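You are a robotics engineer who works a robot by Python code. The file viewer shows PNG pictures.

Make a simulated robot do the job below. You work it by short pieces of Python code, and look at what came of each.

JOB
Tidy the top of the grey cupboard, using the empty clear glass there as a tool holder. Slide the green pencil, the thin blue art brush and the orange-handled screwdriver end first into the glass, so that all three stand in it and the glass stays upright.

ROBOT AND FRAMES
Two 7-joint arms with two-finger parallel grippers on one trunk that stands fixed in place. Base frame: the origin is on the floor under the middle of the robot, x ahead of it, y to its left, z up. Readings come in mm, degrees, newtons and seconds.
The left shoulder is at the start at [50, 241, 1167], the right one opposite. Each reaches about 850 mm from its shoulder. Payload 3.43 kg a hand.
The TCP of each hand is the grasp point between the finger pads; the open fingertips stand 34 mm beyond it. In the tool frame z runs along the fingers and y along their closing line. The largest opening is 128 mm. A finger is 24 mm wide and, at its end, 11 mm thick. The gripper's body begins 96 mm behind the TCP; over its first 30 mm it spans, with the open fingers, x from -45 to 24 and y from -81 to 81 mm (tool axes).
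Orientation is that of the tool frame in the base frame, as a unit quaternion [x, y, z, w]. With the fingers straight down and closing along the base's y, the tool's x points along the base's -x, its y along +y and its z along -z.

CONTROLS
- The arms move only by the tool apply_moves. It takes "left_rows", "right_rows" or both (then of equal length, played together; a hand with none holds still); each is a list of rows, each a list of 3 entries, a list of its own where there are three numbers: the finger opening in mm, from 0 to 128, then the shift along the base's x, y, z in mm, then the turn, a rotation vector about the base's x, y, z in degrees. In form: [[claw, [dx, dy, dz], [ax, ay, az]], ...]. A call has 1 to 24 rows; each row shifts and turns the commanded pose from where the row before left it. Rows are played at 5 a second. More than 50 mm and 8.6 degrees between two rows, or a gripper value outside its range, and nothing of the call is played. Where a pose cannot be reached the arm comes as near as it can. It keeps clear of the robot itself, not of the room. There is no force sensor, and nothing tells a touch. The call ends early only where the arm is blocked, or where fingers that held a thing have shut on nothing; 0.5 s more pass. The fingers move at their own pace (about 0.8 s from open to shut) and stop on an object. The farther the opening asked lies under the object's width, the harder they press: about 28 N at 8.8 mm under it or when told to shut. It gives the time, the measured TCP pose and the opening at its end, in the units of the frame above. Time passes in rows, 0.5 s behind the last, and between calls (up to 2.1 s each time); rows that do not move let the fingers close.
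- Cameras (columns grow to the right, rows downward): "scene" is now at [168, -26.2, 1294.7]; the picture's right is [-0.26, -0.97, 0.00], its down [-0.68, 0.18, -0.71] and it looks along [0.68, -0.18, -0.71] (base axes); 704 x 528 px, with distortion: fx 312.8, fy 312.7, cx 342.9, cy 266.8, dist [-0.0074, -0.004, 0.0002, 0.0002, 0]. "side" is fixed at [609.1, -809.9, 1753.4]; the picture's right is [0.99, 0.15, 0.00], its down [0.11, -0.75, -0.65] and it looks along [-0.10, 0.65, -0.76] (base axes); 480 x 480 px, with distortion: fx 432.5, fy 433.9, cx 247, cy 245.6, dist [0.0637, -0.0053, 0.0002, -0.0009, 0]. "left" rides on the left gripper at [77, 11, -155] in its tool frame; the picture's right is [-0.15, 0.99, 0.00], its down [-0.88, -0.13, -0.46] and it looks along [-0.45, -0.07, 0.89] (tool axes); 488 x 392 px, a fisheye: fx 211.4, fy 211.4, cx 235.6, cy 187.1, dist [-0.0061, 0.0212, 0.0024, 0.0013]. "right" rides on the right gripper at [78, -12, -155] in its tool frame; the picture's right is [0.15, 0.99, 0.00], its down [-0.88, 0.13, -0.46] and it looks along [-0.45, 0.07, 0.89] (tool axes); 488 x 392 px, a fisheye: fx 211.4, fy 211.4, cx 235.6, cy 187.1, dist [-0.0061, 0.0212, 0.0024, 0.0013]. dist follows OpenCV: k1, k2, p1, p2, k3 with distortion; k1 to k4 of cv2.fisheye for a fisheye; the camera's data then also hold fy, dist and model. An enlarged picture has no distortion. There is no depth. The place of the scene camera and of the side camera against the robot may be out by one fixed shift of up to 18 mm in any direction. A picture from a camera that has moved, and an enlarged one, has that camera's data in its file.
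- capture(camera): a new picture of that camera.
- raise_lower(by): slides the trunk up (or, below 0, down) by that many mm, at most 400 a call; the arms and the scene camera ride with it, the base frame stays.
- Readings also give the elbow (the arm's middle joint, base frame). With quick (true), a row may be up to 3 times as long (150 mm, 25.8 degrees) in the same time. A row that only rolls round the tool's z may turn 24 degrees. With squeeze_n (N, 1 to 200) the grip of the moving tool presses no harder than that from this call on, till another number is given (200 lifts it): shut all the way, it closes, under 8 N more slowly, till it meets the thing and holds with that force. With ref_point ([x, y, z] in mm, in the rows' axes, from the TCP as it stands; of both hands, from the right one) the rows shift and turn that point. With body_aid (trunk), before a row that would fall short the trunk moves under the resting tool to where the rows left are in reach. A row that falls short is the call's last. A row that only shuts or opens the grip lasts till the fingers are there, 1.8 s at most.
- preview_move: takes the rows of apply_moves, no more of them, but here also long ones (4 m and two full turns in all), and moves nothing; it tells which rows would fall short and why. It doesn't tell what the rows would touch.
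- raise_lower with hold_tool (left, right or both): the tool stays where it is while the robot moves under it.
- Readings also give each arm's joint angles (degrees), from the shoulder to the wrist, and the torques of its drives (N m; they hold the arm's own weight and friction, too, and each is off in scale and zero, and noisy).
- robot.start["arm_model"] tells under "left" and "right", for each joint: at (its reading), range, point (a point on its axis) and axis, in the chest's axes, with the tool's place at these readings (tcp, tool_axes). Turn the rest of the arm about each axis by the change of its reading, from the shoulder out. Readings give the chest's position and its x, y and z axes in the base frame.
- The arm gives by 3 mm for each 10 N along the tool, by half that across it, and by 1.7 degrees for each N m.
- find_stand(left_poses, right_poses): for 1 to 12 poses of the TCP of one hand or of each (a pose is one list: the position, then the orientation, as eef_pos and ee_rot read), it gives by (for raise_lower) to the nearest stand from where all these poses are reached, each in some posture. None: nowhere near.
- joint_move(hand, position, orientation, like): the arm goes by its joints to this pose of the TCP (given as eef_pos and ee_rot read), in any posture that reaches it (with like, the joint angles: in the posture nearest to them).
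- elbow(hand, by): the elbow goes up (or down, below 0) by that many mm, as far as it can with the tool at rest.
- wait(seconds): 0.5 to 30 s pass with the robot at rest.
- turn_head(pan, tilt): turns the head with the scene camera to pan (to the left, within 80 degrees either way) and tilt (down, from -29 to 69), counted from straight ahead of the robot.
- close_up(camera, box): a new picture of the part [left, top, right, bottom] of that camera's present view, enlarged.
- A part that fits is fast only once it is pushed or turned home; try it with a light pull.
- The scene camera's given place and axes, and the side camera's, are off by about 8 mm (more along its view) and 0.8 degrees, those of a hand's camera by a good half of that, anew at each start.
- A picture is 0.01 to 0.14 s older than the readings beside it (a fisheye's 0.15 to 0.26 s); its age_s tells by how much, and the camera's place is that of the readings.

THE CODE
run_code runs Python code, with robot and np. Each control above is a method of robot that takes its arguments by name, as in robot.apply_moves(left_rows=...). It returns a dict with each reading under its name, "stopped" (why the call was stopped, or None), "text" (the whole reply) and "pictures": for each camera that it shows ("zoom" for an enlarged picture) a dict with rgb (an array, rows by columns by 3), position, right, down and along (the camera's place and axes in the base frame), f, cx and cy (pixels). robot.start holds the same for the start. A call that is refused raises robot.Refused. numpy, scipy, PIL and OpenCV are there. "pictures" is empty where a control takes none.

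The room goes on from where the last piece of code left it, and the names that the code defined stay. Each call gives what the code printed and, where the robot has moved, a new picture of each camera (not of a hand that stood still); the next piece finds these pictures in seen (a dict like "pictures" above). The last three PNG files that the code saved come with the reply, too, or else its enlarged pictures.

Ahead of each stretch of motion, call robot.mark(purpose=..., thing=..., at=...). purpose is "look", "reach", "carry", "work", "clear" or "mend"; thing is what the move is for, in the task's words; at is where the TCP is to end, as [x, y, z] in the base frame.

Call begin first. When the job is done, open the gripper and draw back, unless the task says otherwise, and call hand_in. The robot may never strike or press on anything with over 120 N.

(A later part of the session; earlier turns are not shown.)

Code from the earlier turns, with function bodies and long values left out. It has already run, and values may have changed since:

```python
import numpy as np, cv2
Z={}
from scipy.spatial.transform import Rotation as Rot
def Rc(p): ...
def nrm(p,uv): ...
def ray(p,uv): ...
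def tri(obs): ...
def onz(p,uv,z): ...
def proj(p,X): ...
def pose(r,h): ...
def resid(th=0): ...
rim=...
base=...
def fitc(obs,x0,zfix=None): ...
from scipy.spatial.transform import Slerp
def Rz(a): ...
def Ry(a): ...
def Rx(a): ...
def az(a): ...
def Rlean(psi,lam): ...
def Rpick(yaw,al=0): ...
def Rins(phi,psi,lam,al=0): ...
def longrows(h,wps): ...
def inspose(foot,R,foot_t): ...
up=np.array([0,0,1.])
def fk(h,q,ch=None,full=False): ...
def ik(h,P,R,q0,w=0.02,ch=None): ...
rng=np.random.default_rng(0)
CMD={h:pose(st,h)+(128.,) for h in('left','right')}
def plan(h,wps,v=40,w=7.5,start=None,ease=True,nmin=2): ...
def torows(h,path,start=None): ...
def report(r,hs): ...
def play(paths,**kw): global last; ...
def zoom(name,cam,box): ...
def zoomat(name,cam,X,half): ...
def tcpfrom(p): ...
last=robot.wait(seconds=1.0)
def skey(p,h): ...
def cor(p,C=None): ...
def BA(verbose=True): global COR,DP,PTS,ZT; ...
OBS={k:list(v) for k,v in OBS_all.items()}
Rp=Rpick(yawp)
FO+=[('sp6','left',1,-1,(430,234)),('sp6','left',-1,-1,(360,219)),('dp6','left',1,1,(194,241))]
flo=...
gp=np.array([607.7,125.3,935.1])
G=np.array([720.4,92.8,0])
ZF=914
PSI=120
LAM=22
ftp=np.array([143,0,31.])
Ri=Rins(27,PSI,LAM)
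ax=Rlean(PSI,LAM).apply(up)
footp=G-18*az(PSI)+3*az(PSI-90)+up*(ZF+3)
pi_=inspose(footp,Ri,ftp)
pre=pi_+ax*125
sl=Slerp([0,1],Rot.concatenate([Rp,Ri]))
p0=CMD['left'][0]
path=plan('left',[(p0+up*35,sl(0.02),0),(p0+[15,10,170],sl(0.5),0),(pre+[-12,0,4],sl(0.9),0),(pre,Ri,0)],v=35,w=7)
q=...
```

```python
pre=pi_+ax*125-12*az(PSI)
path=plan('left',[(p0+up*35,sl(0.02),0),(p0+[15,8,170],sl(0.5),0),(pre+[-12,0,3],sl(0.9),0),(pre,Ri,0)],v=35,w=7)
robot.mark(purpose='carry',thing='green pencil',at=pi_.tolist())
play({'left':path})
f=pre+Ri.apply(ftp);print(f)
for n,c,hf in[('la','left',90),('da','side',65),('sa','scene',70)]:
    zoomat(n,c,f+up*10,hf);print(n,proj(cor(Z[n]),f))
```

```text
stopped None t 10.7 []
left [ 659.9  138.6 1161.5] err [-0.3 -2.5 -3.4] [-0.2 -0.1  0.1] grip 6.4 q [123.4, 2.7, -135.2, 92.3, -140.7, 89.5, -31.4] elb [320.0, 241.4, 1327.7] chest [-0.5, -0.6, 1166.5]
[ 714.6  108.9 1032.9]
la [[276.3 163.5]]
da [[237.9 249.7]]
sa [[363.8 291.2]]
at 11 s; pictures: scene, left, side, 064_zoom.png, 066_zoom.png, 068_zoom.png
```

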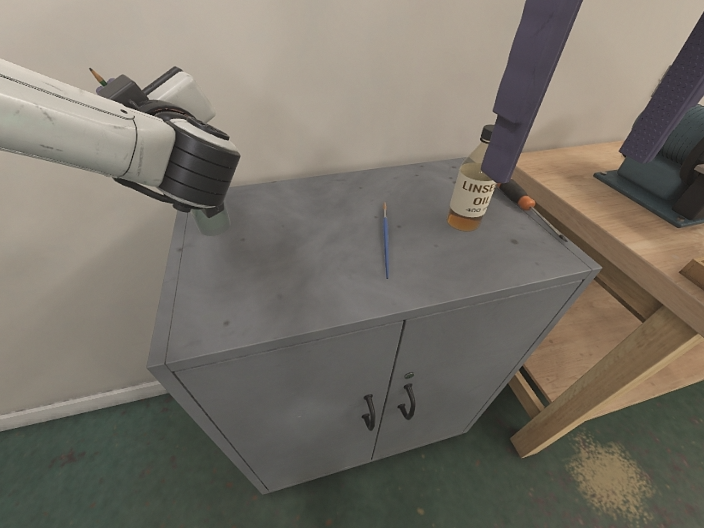

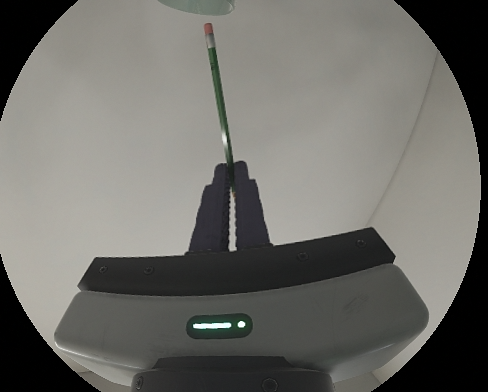

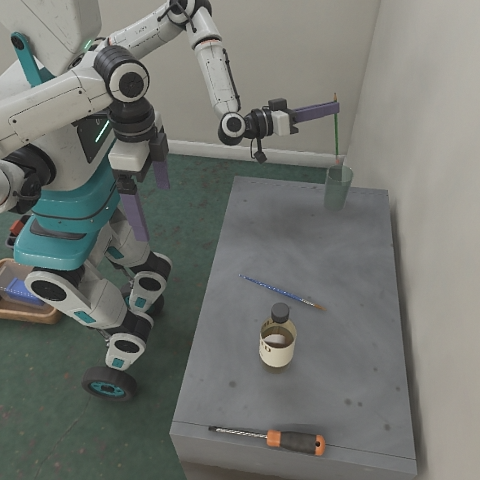

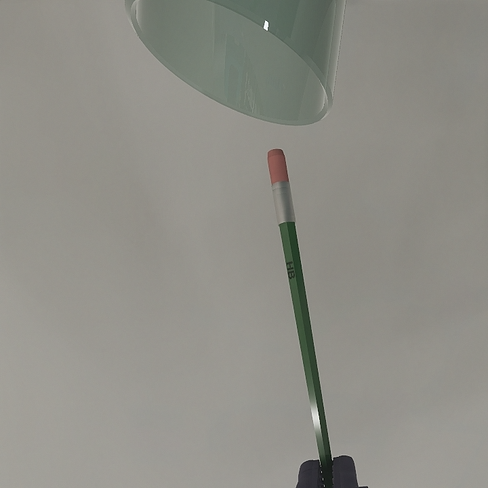

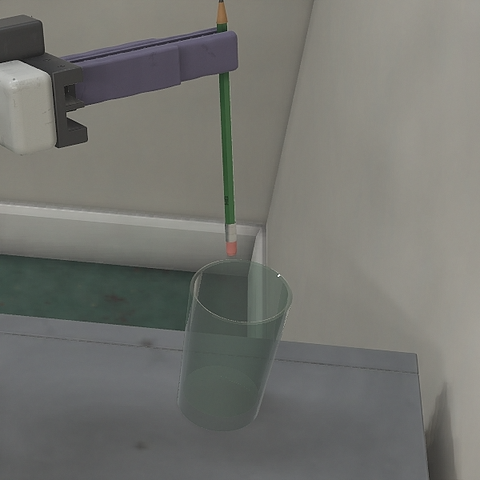

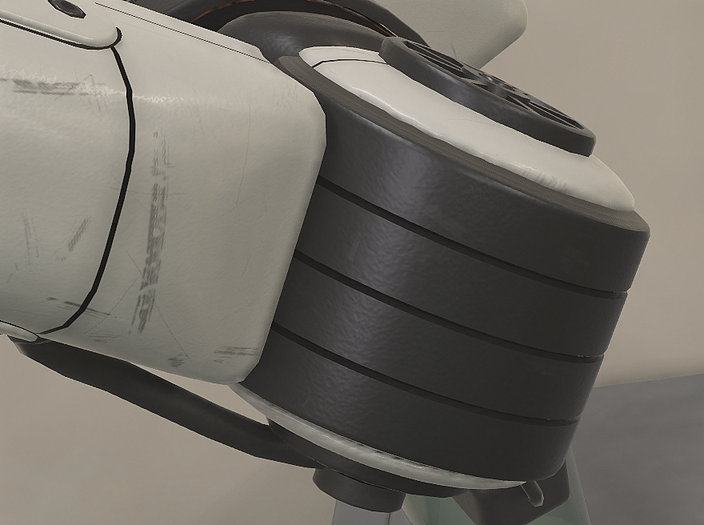

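```python
fm,e=tri([(cor(Z['la']),(275,150)),(cor(Z['da']),(232,255))]);print(fm,e)
fer,e=tri([(cor(Z['la']),(287,222)),(cor(Z['da']),(230,224))]);print(fer,e)
t,R=tcpfrom(Z['la']);print(t,R.inv().apply(fm-t),R.inv().apply(fer-t))
rim['la']=[(126,5),(145,42),(185,82),(230,108),(275,124),(305,126),(325,116),(333,98)]
rim['da']=[(191,283),(205,264),(235,258),(270,267),(293,298),(280,319),(245,325),(208,311)]
print(fitc(rim,[720,91,36,1010]),fitc({k:rim[k] for k in('la','da')},[720,91,36,1010]))
flo2={'sg':flo['sg'],'dg':[(143,300),(160,272),(205,259),(250,272),(268,305),(250,333),(205,342),(163,328)]}
print(fitc(flo2,[720,91,27,912]))
```

```text
[ 711.   106.5 1030. ] [0.2 0.2]
[ 706.2  113.7 1051. ] [0.3 0.3]
[ 657.9  138.9 1160.8] [141.8   0.4  30. ] [119.    0.4  29.4]
(array([ 720.2,   92.4,   36.1, 1010.4]), np.float64(4.292317680142183)) (array([ 721.5,   92.1,   36. , 1011.1]), np.float64(2.0089013027168576))
(array([720.5,  92.8,  28.6, 913.8]), np.float64(1.6871327655995962))
at 11 s; pictures: none, as the robot has not moved
```

```python
tgt=CMD['left'][0]+(footp-fm);print(tgt,footp)
robot.mark(purpose='carry',thing='green pencil',at=tgt.tolist())
play({'left':plan('left',[(tgt,Ri,0)],v=18)})
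for n,c,hf in[('lb','left',95),('db2','side',55)]:
    zoomat(n,c,footp+ax*80,hf);print(n,proj(cor(Z[n]),footp))
```

```text
[ 681.2  113.3 1051.9] [732.   78.7 917. ]
stopped None t 12.7 []
left [ 681.8  111.3 1050. ] err [ 0.6 -2.  -1.9] [-0.2  0.   0. ] grip 6.4 q [106.7, -5.9, -139.9, 78.0, -145.3, 89.8, -25.3] elb [350.9, 195.9, 1240.2] chest [-0.4, -0.7, 1166.5]
lb [[219.9  68.3]]
db2 [[243.7 357.8]]
at 13 s; pictures: scene, left, side, 072_zoom.png, 074_zoom.png
```

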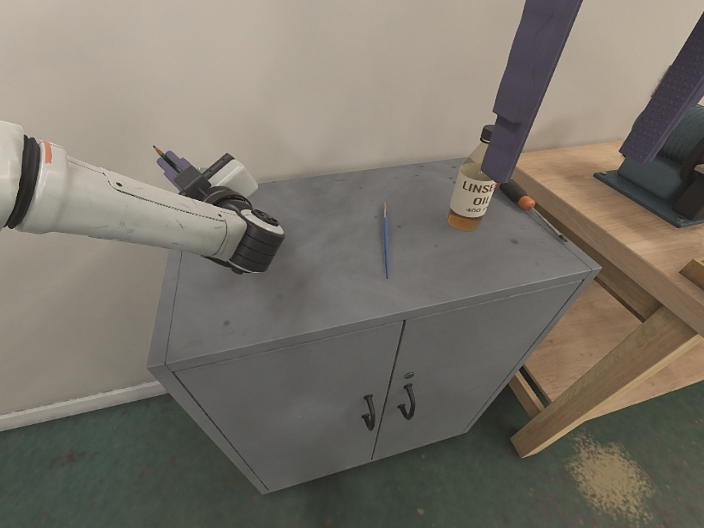

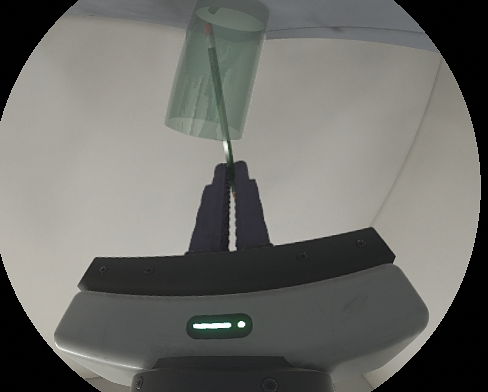

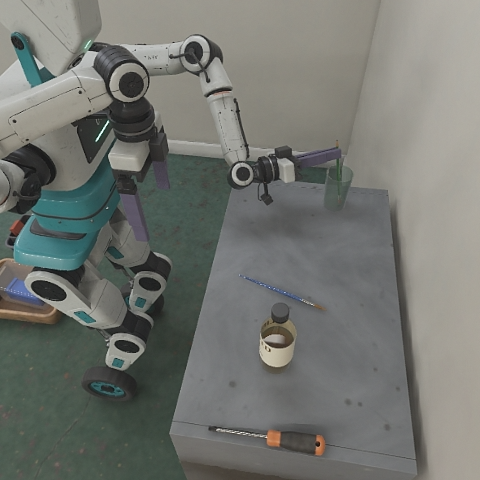

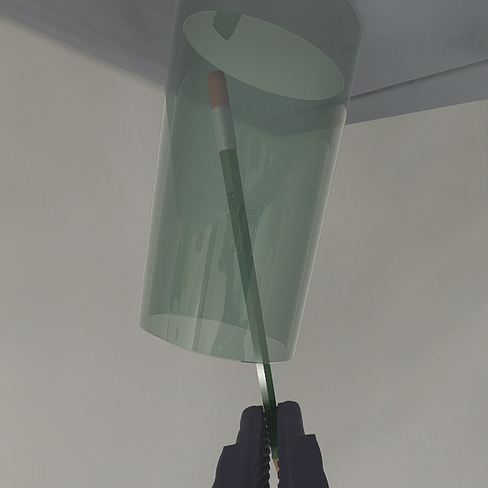

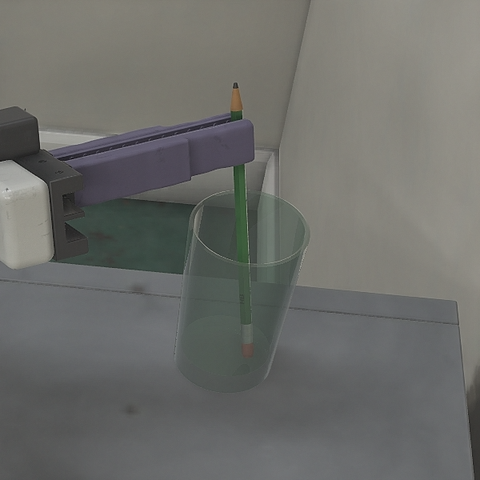

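```python
flo2['lb']=[(183,28),(200,12),(245,14),(290,33),(330,62),(343,83),(335,97),(310,101),(260,88),(205,58)]
print(fitc(flo2,[720,91,27,912]))
fm,e=tri([(cor(Z['lb']),(216,72)),(cor(Z['db2']),(248,356))]);print(fm,e)
t,R=tcpfrom(Z['lb']);print(t,t+R.apply([141.8,.4,30]))
rim['lb']=[(139,322),(150,314),(200,318),(260,334),(294,356),(275,362),(215,356),(165,340)]
print(fitc({k:rim[k] for k in('lb','dg','sg')},[720,91,36,1010]))
o,d=ray(cor(Z['lb']),(224,38));s=np.linalg.norm((fm-o)[:2])/np.linalg.norm(d[:2]);print('mirror',o+s*d)
zoom('lb2','left',[180,0,280,80])
```

```text
(array([721.5,  92.8,  28.5, 912.6]), np.float64(2.656612308666144))
[734.5  78.6 918.2] [0.6 0.6]
[ 680.5  110.1 1048.8] [733.5  77.5 917.9]
(array([ 721.2,   92.5,   35.6, 1009.4]), np.float64(2.580874197646125))
mirror [734.2  79.4 908.1]
at 13 s; pictures: 076_zoom.png
```

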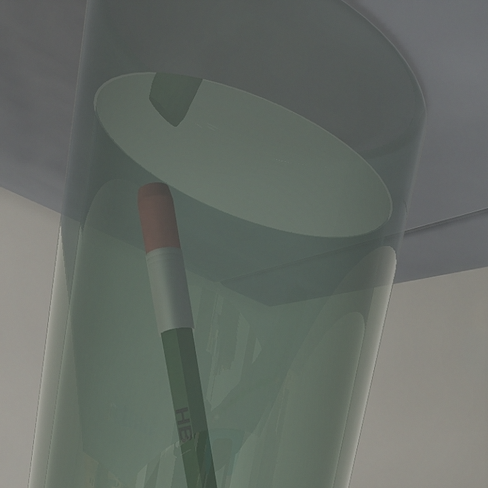

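```python
G=np.array([721.,92.7,0]);ZF=912.5
p1=CMD['left'][0]-ax*3.5
robot.mark(purpose='clear',thing='green pencil',at=[545,310,1080])
back=plan('left',[(p1-Ri.apply([0,0,50]),Ri,44),([585,130,1058],Ri,44),([545,310,1080],Rins(15,PSI,10),44)],start=(p1,Ri,44.),v=40)
for p,R,g in back: print(p,p+R.apply([0,0,34]))
print(robot.preview_move(left_rows=torows('left',[(p1,Ri,0.)]+back))['text'])
play({'left':[(p1,Ri,0.),(p1,Ri,16.),(p1,Ri,30.),(p1,Ri,44.)]})
for n,c,hf in[('lc','left',95),('dc','side',55)]:
    zoomat(n,c,footp+ax*80,hf)
```

```text
[ 668.3  100.7 1048. ] [ 698.5  116.3 1048.7]
[ 635.2   89.4 1047.7] [ 665.5  105.  1048.4]
[ 604.6  106.  1052.3] [ 634.9  121.5 1053. ]
[ 583.3  133.4 1058.6] [ 613.5  149.  1059.3]
[ 569.2  165.7 1064.1] [ 599.7  180.8 1064.9]
[ 558.6  199.3 1068.9] [ 589.5  213.4 1069.9]
[ 551.1  233.9 1073.1] [ 582.7  246.6 1074.3]
[ 546.7  269.1 1076.6] [ 578.8  280.1 1078. ]
[ 545.2  296.3 1078.9] [ 577.8  306.  1080.5]
[ 545.  310. 1080.] [ 577.8  318.9 1081.5]
left hand would fall short: row 9, 10, 11 (row 9: joint 3, 5 at its end (1 is at the shoulder); short by 25.0 mm and 3.0 degrees; another posture of the arm reaches the last pose; with body_aid the robot looks for a place from which the rows are in reach)
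stopped None t 14.4 []
left [ 680.9  109.3 1045.5] err [-1.  -2.9 -3.2] [ 0.2 -0.  -0.1] grip 44.2 q [106.1, -6.2, -140.2, 77.4, -145.6, 89.8, -25.3] elb [350.2, 193.9, 1235.8] chest [-0.4, -0.6, 1166.5]
at 14 s; pictures: scene, left, side, 080_zoom.png, 082_zoom.png
```

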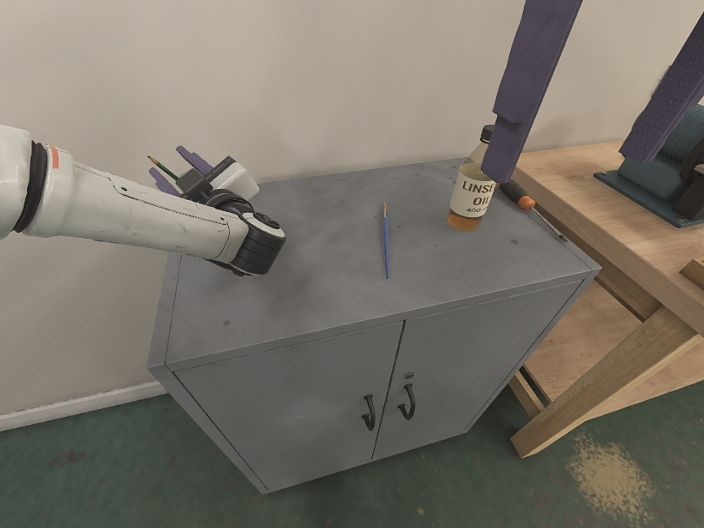

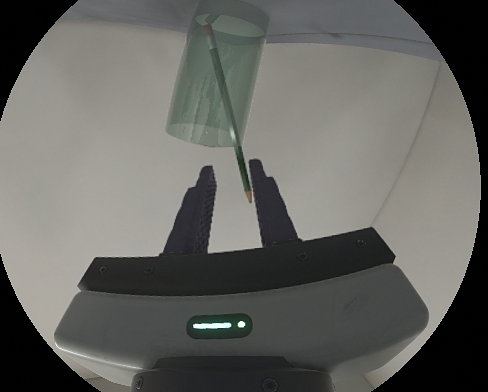

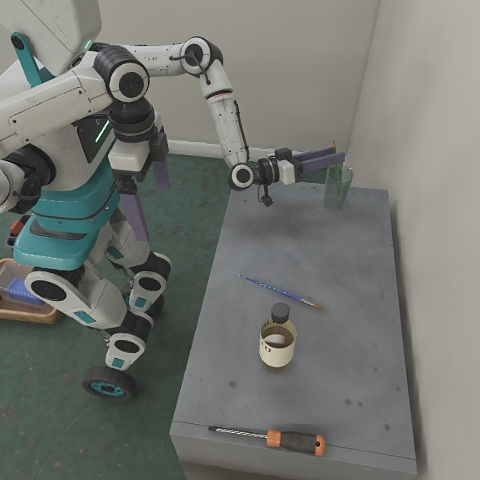

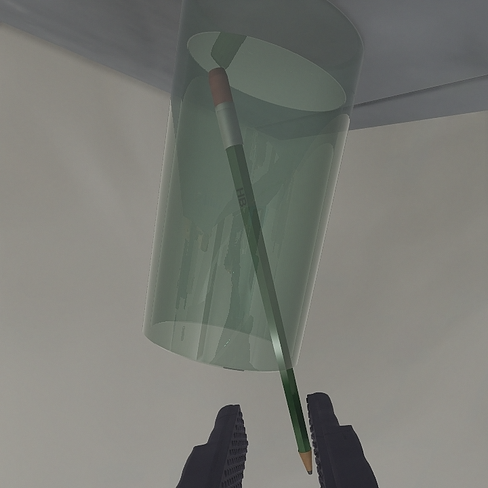

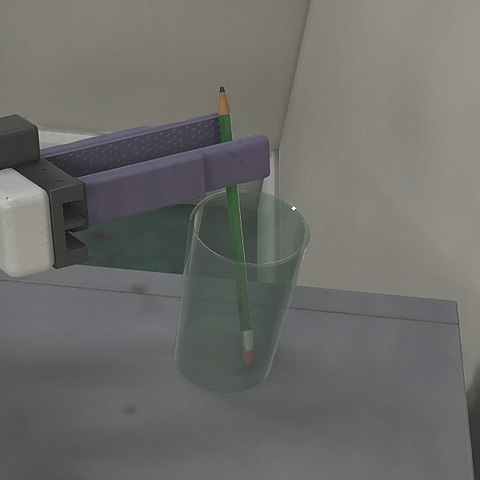

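```python
Rpark=Rpick(35,35);s2=Slerp([0,1],Rot.concatenate([Ri,Rpark]))
park=np.array([500,340,1075.])
back=plan('left',[(p1-Ri.apply([0,0,35]),Ri,44),([595,115,1055],s2(0.25),50),(park,Rpark,70)],v=40)
q=np.array(last['left_joint angles'])
for p,R,g in back:
    q,e=ik('left',p,R,q);print(p,p+R.apply([0,0,34]),q,round(e,1))
print(robot.preview_move(left_rows=torows('left',back))['text'])
q0=np.array(last['right_joint angles'])
for P,R in [(np.array([560,-225,1090.]),Rpick(-15)),(np.array([610,-235,1030.]),Rpick(-19)),(np.array([480,-225,1130.]),Rpick(-10))]:
    q1,e=ik('right',P,R,np.array([120,30,-105,60,-75,95,-140.]));print('goal',P,q1,e)
    for s in np.linspace(0,1,11):
        p,T,pts=fk('right',q0+(q1-q0)*s,full=True);print('  ',p,T[:,2].round(2),pts[3],pts[5])
```

```text
[ 666.7  101.8 1048.1] [ 696.9  117.4 1048.8] [ 106.9   -6.7 -139.2   80.4 -144.7   92.6  -24.5] 0.0
[ 631.6   98.6 1049.1] [ 661.9  114.1 1048.4] [ 111.1   -6.7 -138.4   89.4 -140.3   95.9  -21.9] 0.0
[ 609.6  106.7 1052.4] [ 639.7  122.  1047.8] [ 113.5   -0.7 -132.4   97.3 -138.4   96.4  -26.7] 0.0
[ 590.9  117.8 1055.7] [ 620.3  132.7 1047.2] [ 117.1    3.9 -129.3  103.4 -133.4   94.3  -30.3] 0.0
[ 571.6  135.8 1058.9] [ 599.9  150.2 1046.7] [ 121.7    8.9 -128.   109.3 -127.5   90.7  -33.7] 0.0
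[ 553.2  160.8 1062. ] [ 579.9  174.8 1046.3] [ 125.2   15.9 -126.6  114.5 -122.6   87.6  -39.2] 0.0
[ 536.6  192.4 1065.1] [ 561.3  205.8 1046. ] [ 128.7   24.  -126.1  118.5 -117.6   84.3  -46.7] 0.0
[ 523.3  226.6 1067.9] [ 545.9  239.5 1046.1] [ 131.9   32.1 -126.6  120.7 -112.9   81.6  -55.5] 0.0
[ 513.2  262.  1070.4] [ 533.7  274.2 1046.2] [ 134.7   39.9 -127.6  121.1 -108.5   79.9  -65.4] 0.0
[ 505.7  298.  1072.7] [ 524.1  309.7 1046.6] [ 137.2   46.9 -128.8  119.9 -104.3   79.4  -75.9] 0.0
[ 501.6  325.9 1074.2] [ 518.4  337.3 1046.9] [ 138.8   51.6 -129.7  117.9 -101.4   79.8  -84. ] 0.0
[ 500.  340. 1075.] [ 516.   351.2 1047.1] [ 139.3   53.7 -130.   116.6 -100.1   80.3  -88.1] 0.0
every row is in reach
goal [ 560. -225. 1090.] [ 115.5   29.5 -105.5   65.6  -68.9   97.  -130.6] 0.0010861378300644313
   [ 350.1 -267.5 1202. ] [-0.  0. -1.] [ 122.1 -455.  1380.6] [ 350.1 -267.6 1438. ]
   [ 356.6 -346.9 1212. ] [ 0.1  0.1 -1. ] [  73.6 -494.4 1345.5] [ 333.5 -380.5 1444.5]
   [ 356.7 -409.6 1195.3] [ 0.2  0.3 -0.9] [  44.9 -524.6 1294.3] [ 315.4 -478.8 1417.1]
   [ 364.3 -444.1 1157.3] [ 0.2  0.4 -0.9] [  40.8 -543.8 1236.7] [ 313.6 -548.2 1363. ]
   [ 385.7 -445.2 1111.3] [ 0.2  0.6 -0.8] [  61.7 -551.2 1183.7] [ 337.7 -579.4 1299.3]
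   [ 418.5 -415.2 1071.2] [ 0.1  0.7 -0.7] [ 103.2 -546.5 1145.3] [ 385.5 -570.4 1245.9]
   [ 454.4 -364.  1045.2] [ 0.   0.7 -0.7] [ 157.4 -530.1 1128.8] [ 444.8 -525.9 1216.6]
   [ 485.9 -306.  1034.4] [-0.1  0.6 -0.8] [ 214.  -503.3 1137.4] [ 500.4 -456.2 1215.8]
   [ 511.4 -256.6 1036.5] [-0.1  0.5 -0.9] [ 262.6 -467.6 1169.9] [ 540.1 -374.7 1238.8]
   [ 534.9 -227.9 1052.5] [-0.1  0.3 -0.9] [ 294.6 -424.9 1220.9] [ 559.4 -294.4 1277.6]
   [ 560. -225. 1090.] [-0.  0. -1.] [ 304.4 -377.1 1282.5] [ 560. -225. 1326.]
goal [ 610. -235. 1030.] [ 106.9   23.3 -106.6   50.5  -71.9   92.5 -135.6] 0.0038728574836126256
   [ 350.1 -267.5 1202. ] [-0.  0. -1.] [ 122.1 -455.  1380.6] [ 350.1 -267.6 1438. ]
   [ 363.8 -352.  1211.3] [ 0.1  0.2 -1. ] [  76.1 -496.4 1342.3] [ 338.8 -390.3 1442.8]
   [ 368.8 -422.4 1189.9] [ 0.2  0.3 -0.9] [  49.7 -527.2 1288.2] [ 323.5 -498.1 1408.8]
   [ 379.6 -463.5 1142.5] [ 0.2  0.5 -0.8] [  47.6 -545.8 1227.8] [ 323.6 -573.9 1343.5]
   [ 403.7 -467.5 1083.5] [ 0.2  0.6 -0.8] [  70.2 -551.1 1171.7] [ 350.  -607.4 1265.8]
   [ 439.3 -436.1 1029.1] [ 0.2  0.7 -0.7] [ 113.3 -543.  1129.8] [ 401.2 -596.7 1197.7]
   [ 478.1 -380.8  989.9] [ 0.1  0.7 -0.7] [ 169.3 -522.1 1109.3] [ 465.2 -548.4 1155.5]
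   [ 513.2 -318.5  969. ] [-0.1  0.7 -0.8] [ 228.3 -489.9 1113.6] [ 526.8 -474.8 1145.3]
   [ 543.6 -266.9  965.7] [-0.1  0.5 -0.8] [ 280.1 -448.3 1141.6] [ 574.2 -390.4 1164.5]
   [ 574.6 -238.2  982.7] [-0.1  0.3 -0.9] [ 316.4 -399.6 1188.5] [ 602.1 -307.9 1206.5]
   [ 610. -235. 1030.] [ 0.  0. -1.] [ 331.3 -346.2 1246.6] [ 609.9 -235.  1266. ]
goal [ 480. -225. 1130.] [ 124.2   39.2 -104.1   85.8  -64.5  100.1 -124.4] 0.006178900205202081
   [ 350.1 -267.5 1202. ] [-0.  0. -1.] [ 122.1 -455.  1380.6] [ 350.1 -267.6 1438. ]
   [ 347.8 -339.8 1211.6] [ 0.1  0.1 -1. ] [  70.9 -491.3 1350.1] [ 327.5 -367.  1445.2]
   [ 341.6 -393.3 1199. ] [ 0.1  0.2 -1. ] [  38.9 -520.1 1303.4] [ 305.5 -452.5 1424.6]
   [ 343.3 -420.4 1170. ] [ 0.2  0.4 -0.9] [  30.7 -539.9 1250.1] [ 299.1 -512.9 1382.6]
   [ 358.1 -418.8 1136.3] [ 0.2  0.5 -0.8] [  46.9 -550.  1200.5] [ 316.1 -540.8 1333.9]
   [ 383.1 -391.5 1108.9] [ 0.1  0.6 -0.8] [  83.4 -550.  1164.8] [ 354.  -534.1 1294.6]
   [ 410.5 -346.8 1093.5] [ 0.   0.6 -0.8] [ 132.5 -540.2 1150. ] [ 401.7 -496.1 1276.1]
   [ 433.8 -296.5 1089.7] [-0.1  0.6 -0.8] [ 184.2 -521.3 1159.6] [ 445.3 -434.7 1280.6]
   [ 451.1 -253.  1094.2] [-0.1  0.5 -0.9] [ 228.2 -494.3 1192.4] [ 474.2 -361.2 1302.6]
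   [ 465.3 -227.  1106. ] [-0.1  0.3 -1. ] [ 255.9 -460.8 1243.5] [ 484.7 -287.7 1333.2]
   [ 480. -225. 1130.] [-0. -0. -1.] [ 261.4 -422.2 1305. ] [ 480.  -225.1 1366. ]
at 14 s; pictures: scene, side
```

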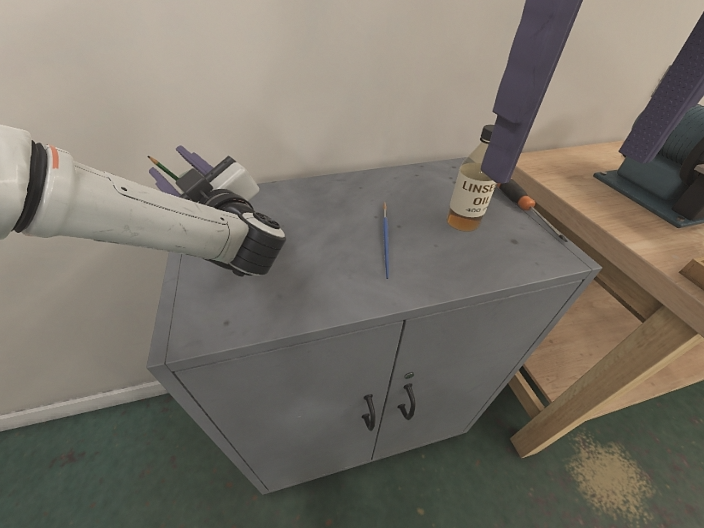

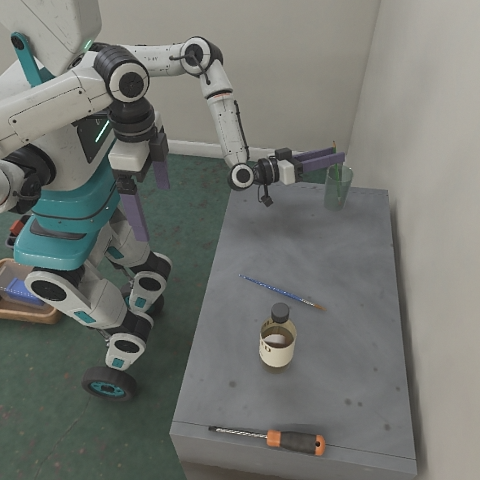

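```python
robot.mark(purpose='clear',thing='green pencil',at=park.tolist())
play({'left':back})
zoom('sd1','scene',[130,130,290,250]);zoom('dd1','side',[290,125,390,225])
q0=np.array(last['right_joint angles']);P0=fk('right',q0)[0]
def jpath(q1,n=21): return [fk('right',q0+(q1-q0)*s,full=True) for s in np.linspace(0,1,n)]
def devi(pp):
    a,b=pp[0],pp[-1];s=np.clip((pp-a)@(b-a)/((b-a)@(b-a)),0,1);return np.linalg.norm(pp-a-np.outer(s,b-a),axis=1).max()
out=[];pre_b=np.array([630,-240,975.])
for x in(480,560,640):
  for y in(-230,-130):
    for z in(1060,1130,1200):
      for al in(0,25,50):
        P=np.array([x,y,z],float);R=Rpick(-15,al)
        q1,e=ik('right',P,R,np.array([115,30,-100,70,105,-90,50.]))
        if e>1: continue
        pp=np.array([j[0] for j in jpath(q1)])
        L=np.linalg.norm(np.diff(pp,axis=0),axis=1).sum()+np.linalg.norm(P-pre_b)
        out.append(np.r_[P,al,L,devi(pp),min(P[2],P0[2])-pp[:,2].min(),q1])
for o in sorted(out,key=lambda o:o[5])[:25]: print(o)
```

```text
stopped None t 17.2 []
left [ 499.1  338.6 1074.7] err [-0.9 -1.4 -0.3] [-0.4  0.1  0.1] grip 69.5 q [134.7, 55.4, -124.2, 116.7, -101.8, 83.3, -88.3] elb [193.1, 487.4, 1292.3] chest [0.8, -0.1, 1167.0]
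[ 480.  -230.  1060.    50.   775.9  213.7   -0.   110.8   52.7 -101.7  136.    52.8  -91.4   98.2]
[ 560.  -230.  1060.    50.   747.1  230.7   -0.   109.2   47.5 -103.5  119.1   51.4  -82.4   90.7]
[ 480.  -130.  1060.    50.   917.5  237.8   -0.   111.6   29.9 -101.3  127.9   58.2  -97.2  111.5]
[ 640.  -230.  1060.    50.   775.9  242.8   -0.   107.9   39.9 -105.5  100.2   52.9  -72.9   83.4]
[ 480.  -230.  1130.    50.   874.7  248.9   -0.   121.    52.1  -97.5  131.7   65.6  -92.9   92. ]
[ 560.  -130.  1060.    50.   884.3  251.9   -0.   110.    28.5 -103.8  112.2   55.2  -87.6  101.1]
[ 560.  -230.  1130.    50.   850.8  253.6   -0.   118.1   46.5 -100.9  115.5   61.7  -84.5   84.5]
[ 640.  -230.  1130.    50.   882.3  261.4   -0.   115.9   38.7 -104.1   96.8   61.8  -75.4   77. ]
[ 480.  -130.  1130.    50.   998.3  265.5   -0.   122.    30.5  -97.9  124.    69.7  -96.2  105.3]
[ 640.  -130.  1060.    50.   912.4  266.4   -0.   108.6   23.5 -106.4   93.6   55.8  -77.3   91.7]
[ 560.  -230.  1200.    50.   973.3  272.6   -0.   126.    44.2  -98.9  108.9   70.6  -86.9   77.6]
[ 560.  -130.  1130.    50.   969.6  273.5   -0.   118.8   28.2 -101.4  108.7   64.8  -88.1   95. ]
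[ 480.  -230.  1060.    25.   969.2  274.3   -0.   118.3   50.4 -102.5  117.1   85.5  -86.2   80.5]
[ 480.  -230.  1200.    50.   993.1  274.9   -0.   129.8   50.   -94.4  124.3   75.6  -95.    84.9]
[ 640.  -230.  1200.    50.  1006.6  279.3   -0.   123.    36.2 -102.9   90.3   69.9  -78.    69.9]
[ 480.  -130.  1060.    25.  1068.3  280.8   -0.   118.1   32.2 -101.8  111.5   88.2  -85.9   92.8]
[ 640.  -130.  1130.    50.   999.6  286.    -0.   116.4   22.7 -104.9   90.1   64.4  -78.7   85.4]
[ 480.  -130.  1200.    50.  1101.   296.2   -0.   131.    30.3  -95.5  117.    79.   -96.1   97.3]
[ 560.  -130.  1200.    50.  1080.   298.9   -0.   126.8   27.   -99.6  102.2   73.4  -88.9   87.7]
[ 560.  -230.  1060.    25.   961.5  304.    -0.   115.5   42.2 -104.8   98.4   85.3  -81.3   70.6]
[ 640.  -130.  1200.    50.  1115.5  309.5    0.1  123.4   20.8 -103.7   83.6   72.3  -80.3   77.9]
[ 480.  -230.  1130.    25.  1073.9  312.2   -0.   125.5   48.1  -99.4  110.7   93.7  -92.    75.5]
[ 480.  -130.  1130.    25.  1163.7  314.5   -0.   125.6   31.   -99.2  105.3   96.7  -90.3   86.8]
[ 560.  -130.  1060.    25.  1073.1  315.    -0.   115.    26.6 -104.1   93.    87.4  -82.    80.4]
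[ 560.  -230.  1130.    25.  1080.7  329.7   -0.   121.8   39.8 -102.2   92.3   91.6  -87.4   65.5]
at 17 s; pictures: scene, left, side, 087_zoom.png, 088_zoom.png
```

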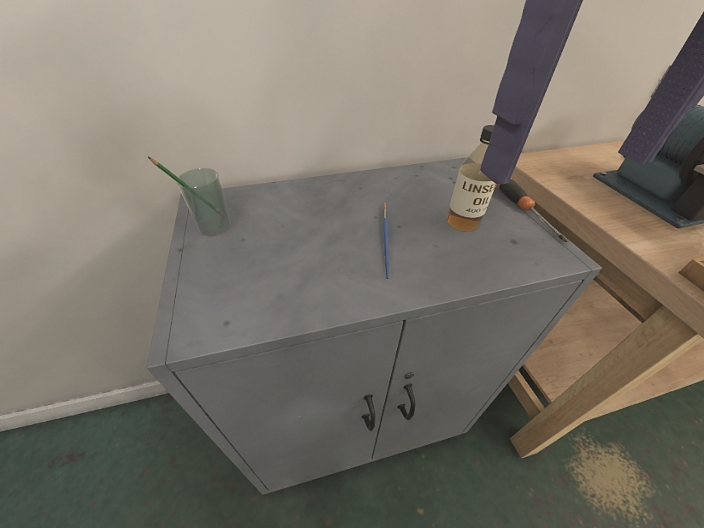

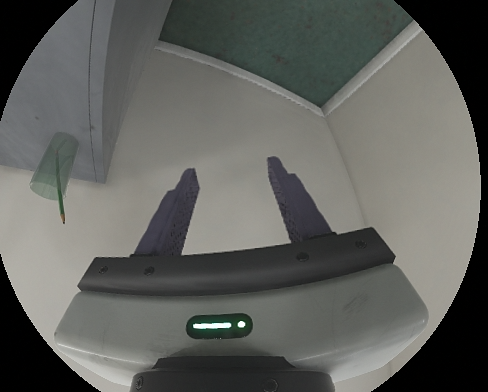

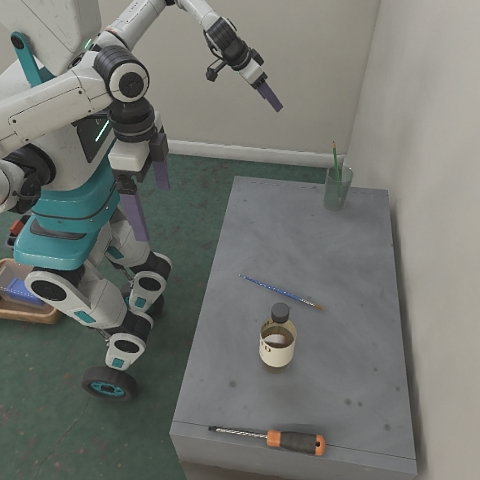

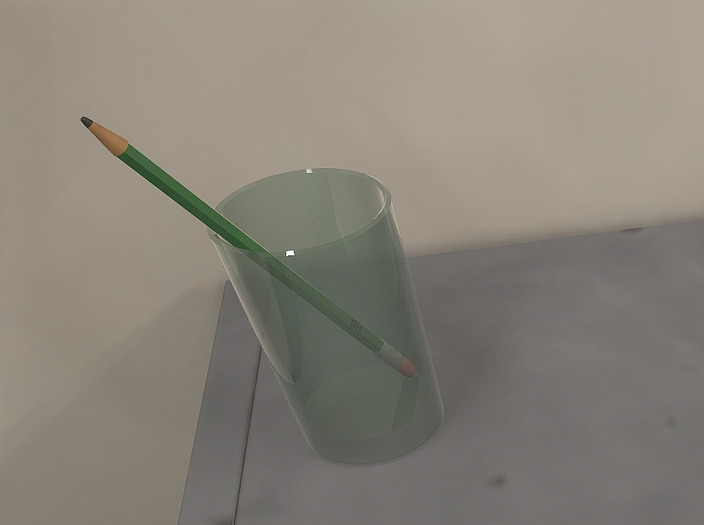

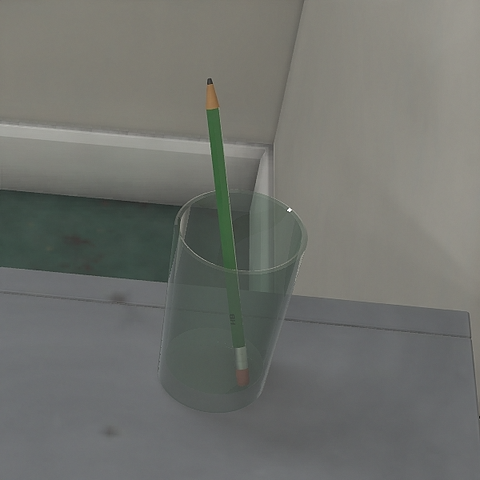

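```python
PT,_=tri([(cor(Z['sd1']),(82,119)),(cor(Z['dd1']),(210,79))]);PF,_=tri([(cor(Z['sd1']),(412,372)),(cor(Z['dd1']),(243,384))]);print('pencil',PT,PF,np.linalg.norm(PT-PF))
from scipy.optimize import minimize
BOT=np.array([607.5,-397.]);
HP=np.array([[0,0,34],[0,75,34],[0,-75,34],[24,81,-96],[24,-81,-96],[-45,81,-96],[-45,-81,-96],[100,-12,-155],[0,80,-30],[0,-80,-30],[45,0,-236],[-45,0,-236]],float)
def bclear(P,T,pts=HP):
    X=P+pts@T.T;r=np.maximum(np.linalg.norm(X[:,:2]-BOT,axis=1)-36,0);h=np.maximum(X[:,2]-1092,0);return np.hypot(r,h).min()
Rb=Rpick(-19)
def info(q1):
    J=jpath(q1,13);pp=np.array([j[0] for j in J]);RR=Rot.from_matrix(np.array([j[1] for j in J]))
    L=np.linalg.norm(np.diff(pp,axis=0),axis=1).sum()+np.linalg.norm(pp[-1]-pre_b)
    A=np.degrees((RR[1:]*RR[:-1].inv()).magnitude().sum()+(RR[-1]*Rb.inv()).magnitude())
    return L,A,devi(pp),min(bclear(j[0],j[1]) for j in J),pp[-1]
def cost(q1):
    L,A,dv,bc,P=info(q1)
    return L+2*A+20*max(dv-165,0)+20*max(110-bc,0)+20*max(1090-P[2],0)
res=[]
for s in range(4):
    x0=np.array([105,52,-95,125,53,-80,80.])+rng.normal(0,8,7)
    r=minimize(cost,x0,method='Powell',bounds=[(60,140),(10,65),(-130,-40),(40,132),(20,140),(-105,-30),(-20,130)],options=dict(maxfev=1500,xtol=0.5,ftol=1e-3))
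    print(round(r.fun),r.x,info(r.x));res.append(r)
q1=min(res,key=lambda r:r.fun).x
for p,T,pts in jpath(q1,11): print(p,np.round(T[:,2],2).tolist(),np.round(T[:,0],2).tolist(),pts[3],pts[5],round(bclear(p,T)))
```

```text
pencil [ 694.6  147.7 1066.8] [737.1  73.1 915.1] 174.3406457795923
1415 [ 127.6   64.9 -115.9  129.5   30.8  -49.6  -10.9] (np.float64(619.4927072122186), np.float64(397.87831289330006), np.float64(140.93905566243978), np.float64(144.61416914440784), array([ 562.1, -216.7, 1192.2]))
1838 [106.9  62.8 -95.4  74.9  20.9 -50.6 -19.9] (np.float64(1071.0112488760835), np.float64(383.4172579462859), np.float64(142.68208893503686), np.float64(115.49803279137565), array([ 684.7, -602.9, 1252.2]))
1764 [105.7  63.2 -93.4  77.9  20.4 -30.6   3.7] (np.float64(974.7867816504745), np.float64(394.6311559811777), np.float64(128.6451515611795), np.float64(110.3064538461096), array([ 718.7, -511.1, 1280.8]))
2179 [104.1  61.4 -93.2  77.9  21.  -31.7  -8.7] (np.float64(958.9087751038949), np.float64(390.3814989323286), np.float64(135.47171156256925), np.float64(88.05524010843743), array([ 728.3, -493.5, 1264.2]))
[ 350.3 -267.6 1201.5] [0.0, 0.0, -1.0] [-1.0, 0.0, -0.0] [ 122.  -455.4 1380.3] [ 349.9 -267.9 1437.5] 239
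[ 363.5 -267.9 1210.8] [0.16, 0.31, -0.94] [-0.92, 0.39, -0.03] [  70.2 -483.4 1360.6] [ 325.1 -340.9 1431.9] 247
[ 384.4 -267.6 1234.4] [0.35, 0.57, -0.74] [-0.74, 0.65, 0.15] [  32.  -507.5 1326.1] [ 301.2 -402.6 1409.1] 251
[ 408.7 -272.5 1267.7] [0.52, 0.73, -0.44] [-0.54, 0.68, 0.49] [  11.6 -526.8 1283.2] [ 286.7 -445.  1372.7] 256
[ 434.7 -282.7 1300.3] [0.63, 0.77, -0.13] [-0.37, 0.44, 0.81] [  10.4 -540.7 1239.4] [ 286.1 -463.5 1330.8] 262
[ 463.4 -291.2 1321.5] [0.7, 0.7, 0.12] [-0.21, 0.04, 0.98] [  26.8 -548.9 1202.3] [ 298.3 -457.4 1293.1] 219
[ 495.4 -287.6 1325.8] [0.76, 0.6, 0.25] [-0.01, -0.37, 0.93] [  56.4 -551.6 1178.1] [ 316.8 -430.  1266.2] 174
[ 526.9 -266.8 1312.2] [0.82, 0.51, 0.26] [0.19, -0.67, 0.72] [  92.9 -548.8 1170.9] [ 333.8 -388.  1251.4] 153
[ 551.2 -235.1 1282.1] [0.88, 0.45, 0.15] [0.34, -0.83, 0.45] [ 129.  -541.3 1182. ] [ 343.1 -340.2 1245.7] 147
[ 563.3 -210.9 1238.9] [0.93, 0.36, -0.02] [0.36, -0.91, 0.21] [ 157.4 -529.5 1209.8] [ 343.1 -295.6 1243.7] 150
[ 562.1 -216.7 1192.2] [0.96, 0.19, -0.21] [0.21, -0.97, 0.07] [ 172.3 -514.4 1250.3] [ 335.9 -262.3 1241.7] 146
at 17 s; pictures: none, as the robot has not moved
```

```python
def cost(q1):
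    L,A,dv,bc,P=info(q1)
    return L+3.5*A+20*max(dv-175,0)+20*max(110-bc,0)+20*max(1090-P[2],0)
bnd=[(60,150),(10,65),(-135,-40),(40,132),(20,140),(-105,-30),(-60,130)]
res=[]
for x0 in([127.6,64.9,-115.9,129.5,30.8,-49.6,-10.9],[115,55,-110,125,50,-65,50],[130,60,-125,125,70,-55,20]):
    r=minimize(cost,x0,method='Nelder-Mead',bounds=bnd,options=dict(maxfev=2500,adaptive=True,initial_simplex=np.array([x0]+[np.array(x0)-10*np.eye(7)[i] for i in range(7)],float)))
    print(round(r.fun),r.x,info(r.x));res.append(r)
q1=min(res,key=lambda r:r.fun).x
for p,T,pts in jpath(q1,11): print(p,np.round(T[:,2],2).tolist(),np.round(T[:,0],2).tolist(),pts[3],pts[5],round(bclear(p,T)))
P1,T1=fk('right',q1);R1=Rot.from_matrix(T1)
def sim(h,path,q,ft=None,every=1):
    for i,(p,R,g) in enumerate(path):
        q,e=ik(h,p,R,q)
        if i%every==0 or i==len(path)-1: print(p,'' if ft is None else p+R.apply(ft),q,round(e,1),'bottle',round(bclear(p,R.as_matrix())),'minz',round((p+R.apply(HP[3:]))[:,2].min()))
    return q
q=sim('right',plan('right',[(pre_b+[-8,0,50],Rpick(-19,5),50),(pre_b,Rb,40)],start=(P1,R1,128)),q1)
```

```text
1903 [ 129.4   64.6 -133.7  131.5   20.   -41.5  -22. ] (np.float64(513.9263970479512), np.float64(396.9992142513147), np.float64(107.81878841400817), np.float64(110.0116122760211), array([ 547.8, -213.6, 1090. ]))
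1903 [ 129.    65.  -133.2  131.9   20.   -43.6   10.3] (np.float64(512.863778169087), np.float64(397.1812221722854), np.float64(110.0114093548003), np.float64(110.00001085944429), array([ 547.9, -219.9, 1090.2]))
1905 [ 124.1   64.9 -127.8  131.9   20.2  -44.7   11.8] (np.float64(514.3690353632369), np.float64(397.2993004524727), np.float64(114.26656307636358), np.float64(110.00000415086654), array([ 548.3, -209.7, 1090. ]))
[ 350.3 -267.6 1201.5] [0.0, 0.0, -1.0] [-1.0, 0.0, -0.0] [ 122.  -455.4 1380.3] [ 349.9 -267.9 1437.5] 239
[ 363.2 -277.8 1201.5] [0.15, 0.28, -0.95] [-0.9, 0.43, -0.01] [  70.  -483.7 1360.2] [ 328.7 -344.9 1425.1] 247
[ 383.6 -283.5 1210.3] [0.32, 0.53, -0.78] [-0.67, 0.71, 0.21] [  31.7 -508.  1325.1] [ 307.2 -409.6 1394.5] 233
[ 409.2 -287.5 1225.4] [0.49, 0.7, -0.53] [-0.41, 0.71, 0.57] [  11.3 -527.4 1281.5] [ 294.4 -452.4 1349.3] 216
[ 438.1 -289.5 1240.1] [0.6, 0.76, -0.25] [-0.18, 0.43, 0.89] [  10.3 -541.3 1237. ] [ 295.3 -468.1 1298.6] 195
[ 469.1 -284.6 1246.8] [0.68, 0.73, -0.03] [0.04, -0.0, 1.0] [  27.  -549.3 1199.3] [ 308.1 -457.1 1252.8] 156
[ 500.3 -267.3 1240.7] [0.74, 0.67, 0.09] [0.26, -0.41, 0.87] [  56.9 -551.6 1174.8] [ 325.7 -424.5 1218.7] 124
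[ 527.3 -237.7 1219.7] [0.79, 0.6, 0.1] [0.44, -0.68, 0.59] [  93.4 -548.8 1167.5] [ 340.1 -379.6 1197.2] 110
[ 545.1 -206.7 1183.7] [0.84, 0.54, -0.0] [0.52, -0.81, 0.26] [ 129.1 -541.4 1178.6] [ 345.9 -333.2 1184.7] 123
[ 551.7 -194.  1136.6] [0.89, 0.43, -0.17] [0.44, -0.9, -0.01] [ 156.8 -530.2 1206.5] [ 342.5 -295.7 1176.5] 144
[ 547.9 -219.9 1090.2] [0.91, 0.23, -0.34] [0.2, -0.97, -0.14] [ 170.6 -516.  1247.1] [ 332.9 -274.9 1170.3] 151
[ 548.7 -220.6 1090.2]  [ 128.5   63.8 -132.2  132.1   21.2  -46.4   13.6] 0.0 bottle 149 minz 1027
[ 550.5 -221.9 1090.1]  [ 127.9   61.2 -130.5  132.    24.3  -51.5   20. ] 0.0 bottle 138 minz 1030
[ 552.4 -223.3 1089.8]  [ 127.6   58.5 -129.   131.5   28.   -56.    26.2] 0.0 bottle 126 minz 1033
[ 554.5 -224.6 1089.5]  [ 127.6   55.7 -127.6  130.4   32.4  -59.8   32. ] 0.0 bottle 114 minz 1038
[ 556.7 -226.  1088.9]  [ 127.6   53.  -126.2  128.8   37.2  -62.9   37.4] 0.0 bottle 102 minz 1042
[ 559.2 -227.3 1088.1]  [ 127.7   50.5 -124.9  126.7   42.4  -65.5   42.3] 0.0 bottle 91 minz 1048
[ 561.9 -228.6 1087.2]  [ 127.6   48.2 -123.5  124.2   47.8  -67.5   46.6] 0.0 bottle 80 minz 1053
[ 564.8 -229.9 1085.9]  [ 127.4   46.1 -122.3  121.2   53.3  -69.1   50.4] 0.0 bottle 70 minz 1059
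[ 568.1 -231.2 1084.2]  [ 127.1   44.2 -121.   117.7   58.8  -70.4   53.5] 0.0 bottle 61 minz 1064
[ 571.6 -232.5 1082.2]  [ 126.6   42.5 -119.9  113.8   64.3  -71.4   56.1] 0.0 bottle 55 minz 1069
[ 575.5 -233.8 1079.6]  [ 125.9   41.  -118.8  109.5   69.8  -72.4   58. ] 0.0 bottle 50 minz 1074
[ 579.9 -235.  1076.4]  [ 124.9   39.4 -117.7  104.6   75.4  -73.3   59.4] 0.0 bottle 47 minz 1078
[ 584.8 -236.2 1072.3]  [ 123.6   37.9 -116.8   99.2   80.9  -74.3   60.1] 0.0 bottle 45 minz 1081
[ 590.4 -237.3 1067.1]  [ 122.    36.3 -115.8   93.1   86.5  -75.4   60. ] 0.0 bottle 45 minz 1082
[ 596.8 -238.3 1060.3]  [ 119.6   34.5 -114.5   86.    91.9  -77.1   59. ] 0.0 bottle 45 minz 1081
[ 604.3 -239.2 1051.3]  [ 116.6   32.2 -113.1   77.5   97.4  -79.4   56.7] 0.0 bottle 46 minz 1076
[ 613.2 -239.8 1039. ]  [ 112.7   28.9 -111.6   66.8  102.8  -82.6   52.3] 0.0 bottle 48 minz 1067
[ 623.4 -240.  1020.1]  [ 107.5   23.8 -109.9   52.5  107.5  -87.1   45. ] 0.0 bottle 45 minz 1050
[ 627.9 -240.   990. ]  [ 103.5   21.4 -109.9   46.6  108.5  -87.1   41.8] 0.0 bottle 39 minz 1020
[ 630. -240.  975.]  [ 101.5   19.9 -110.2   43.2  109.2  -87.1   39.9] 0.0 bottle 40 minz 1005
at 17 s; pictures: none, as the robot has not moved
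```

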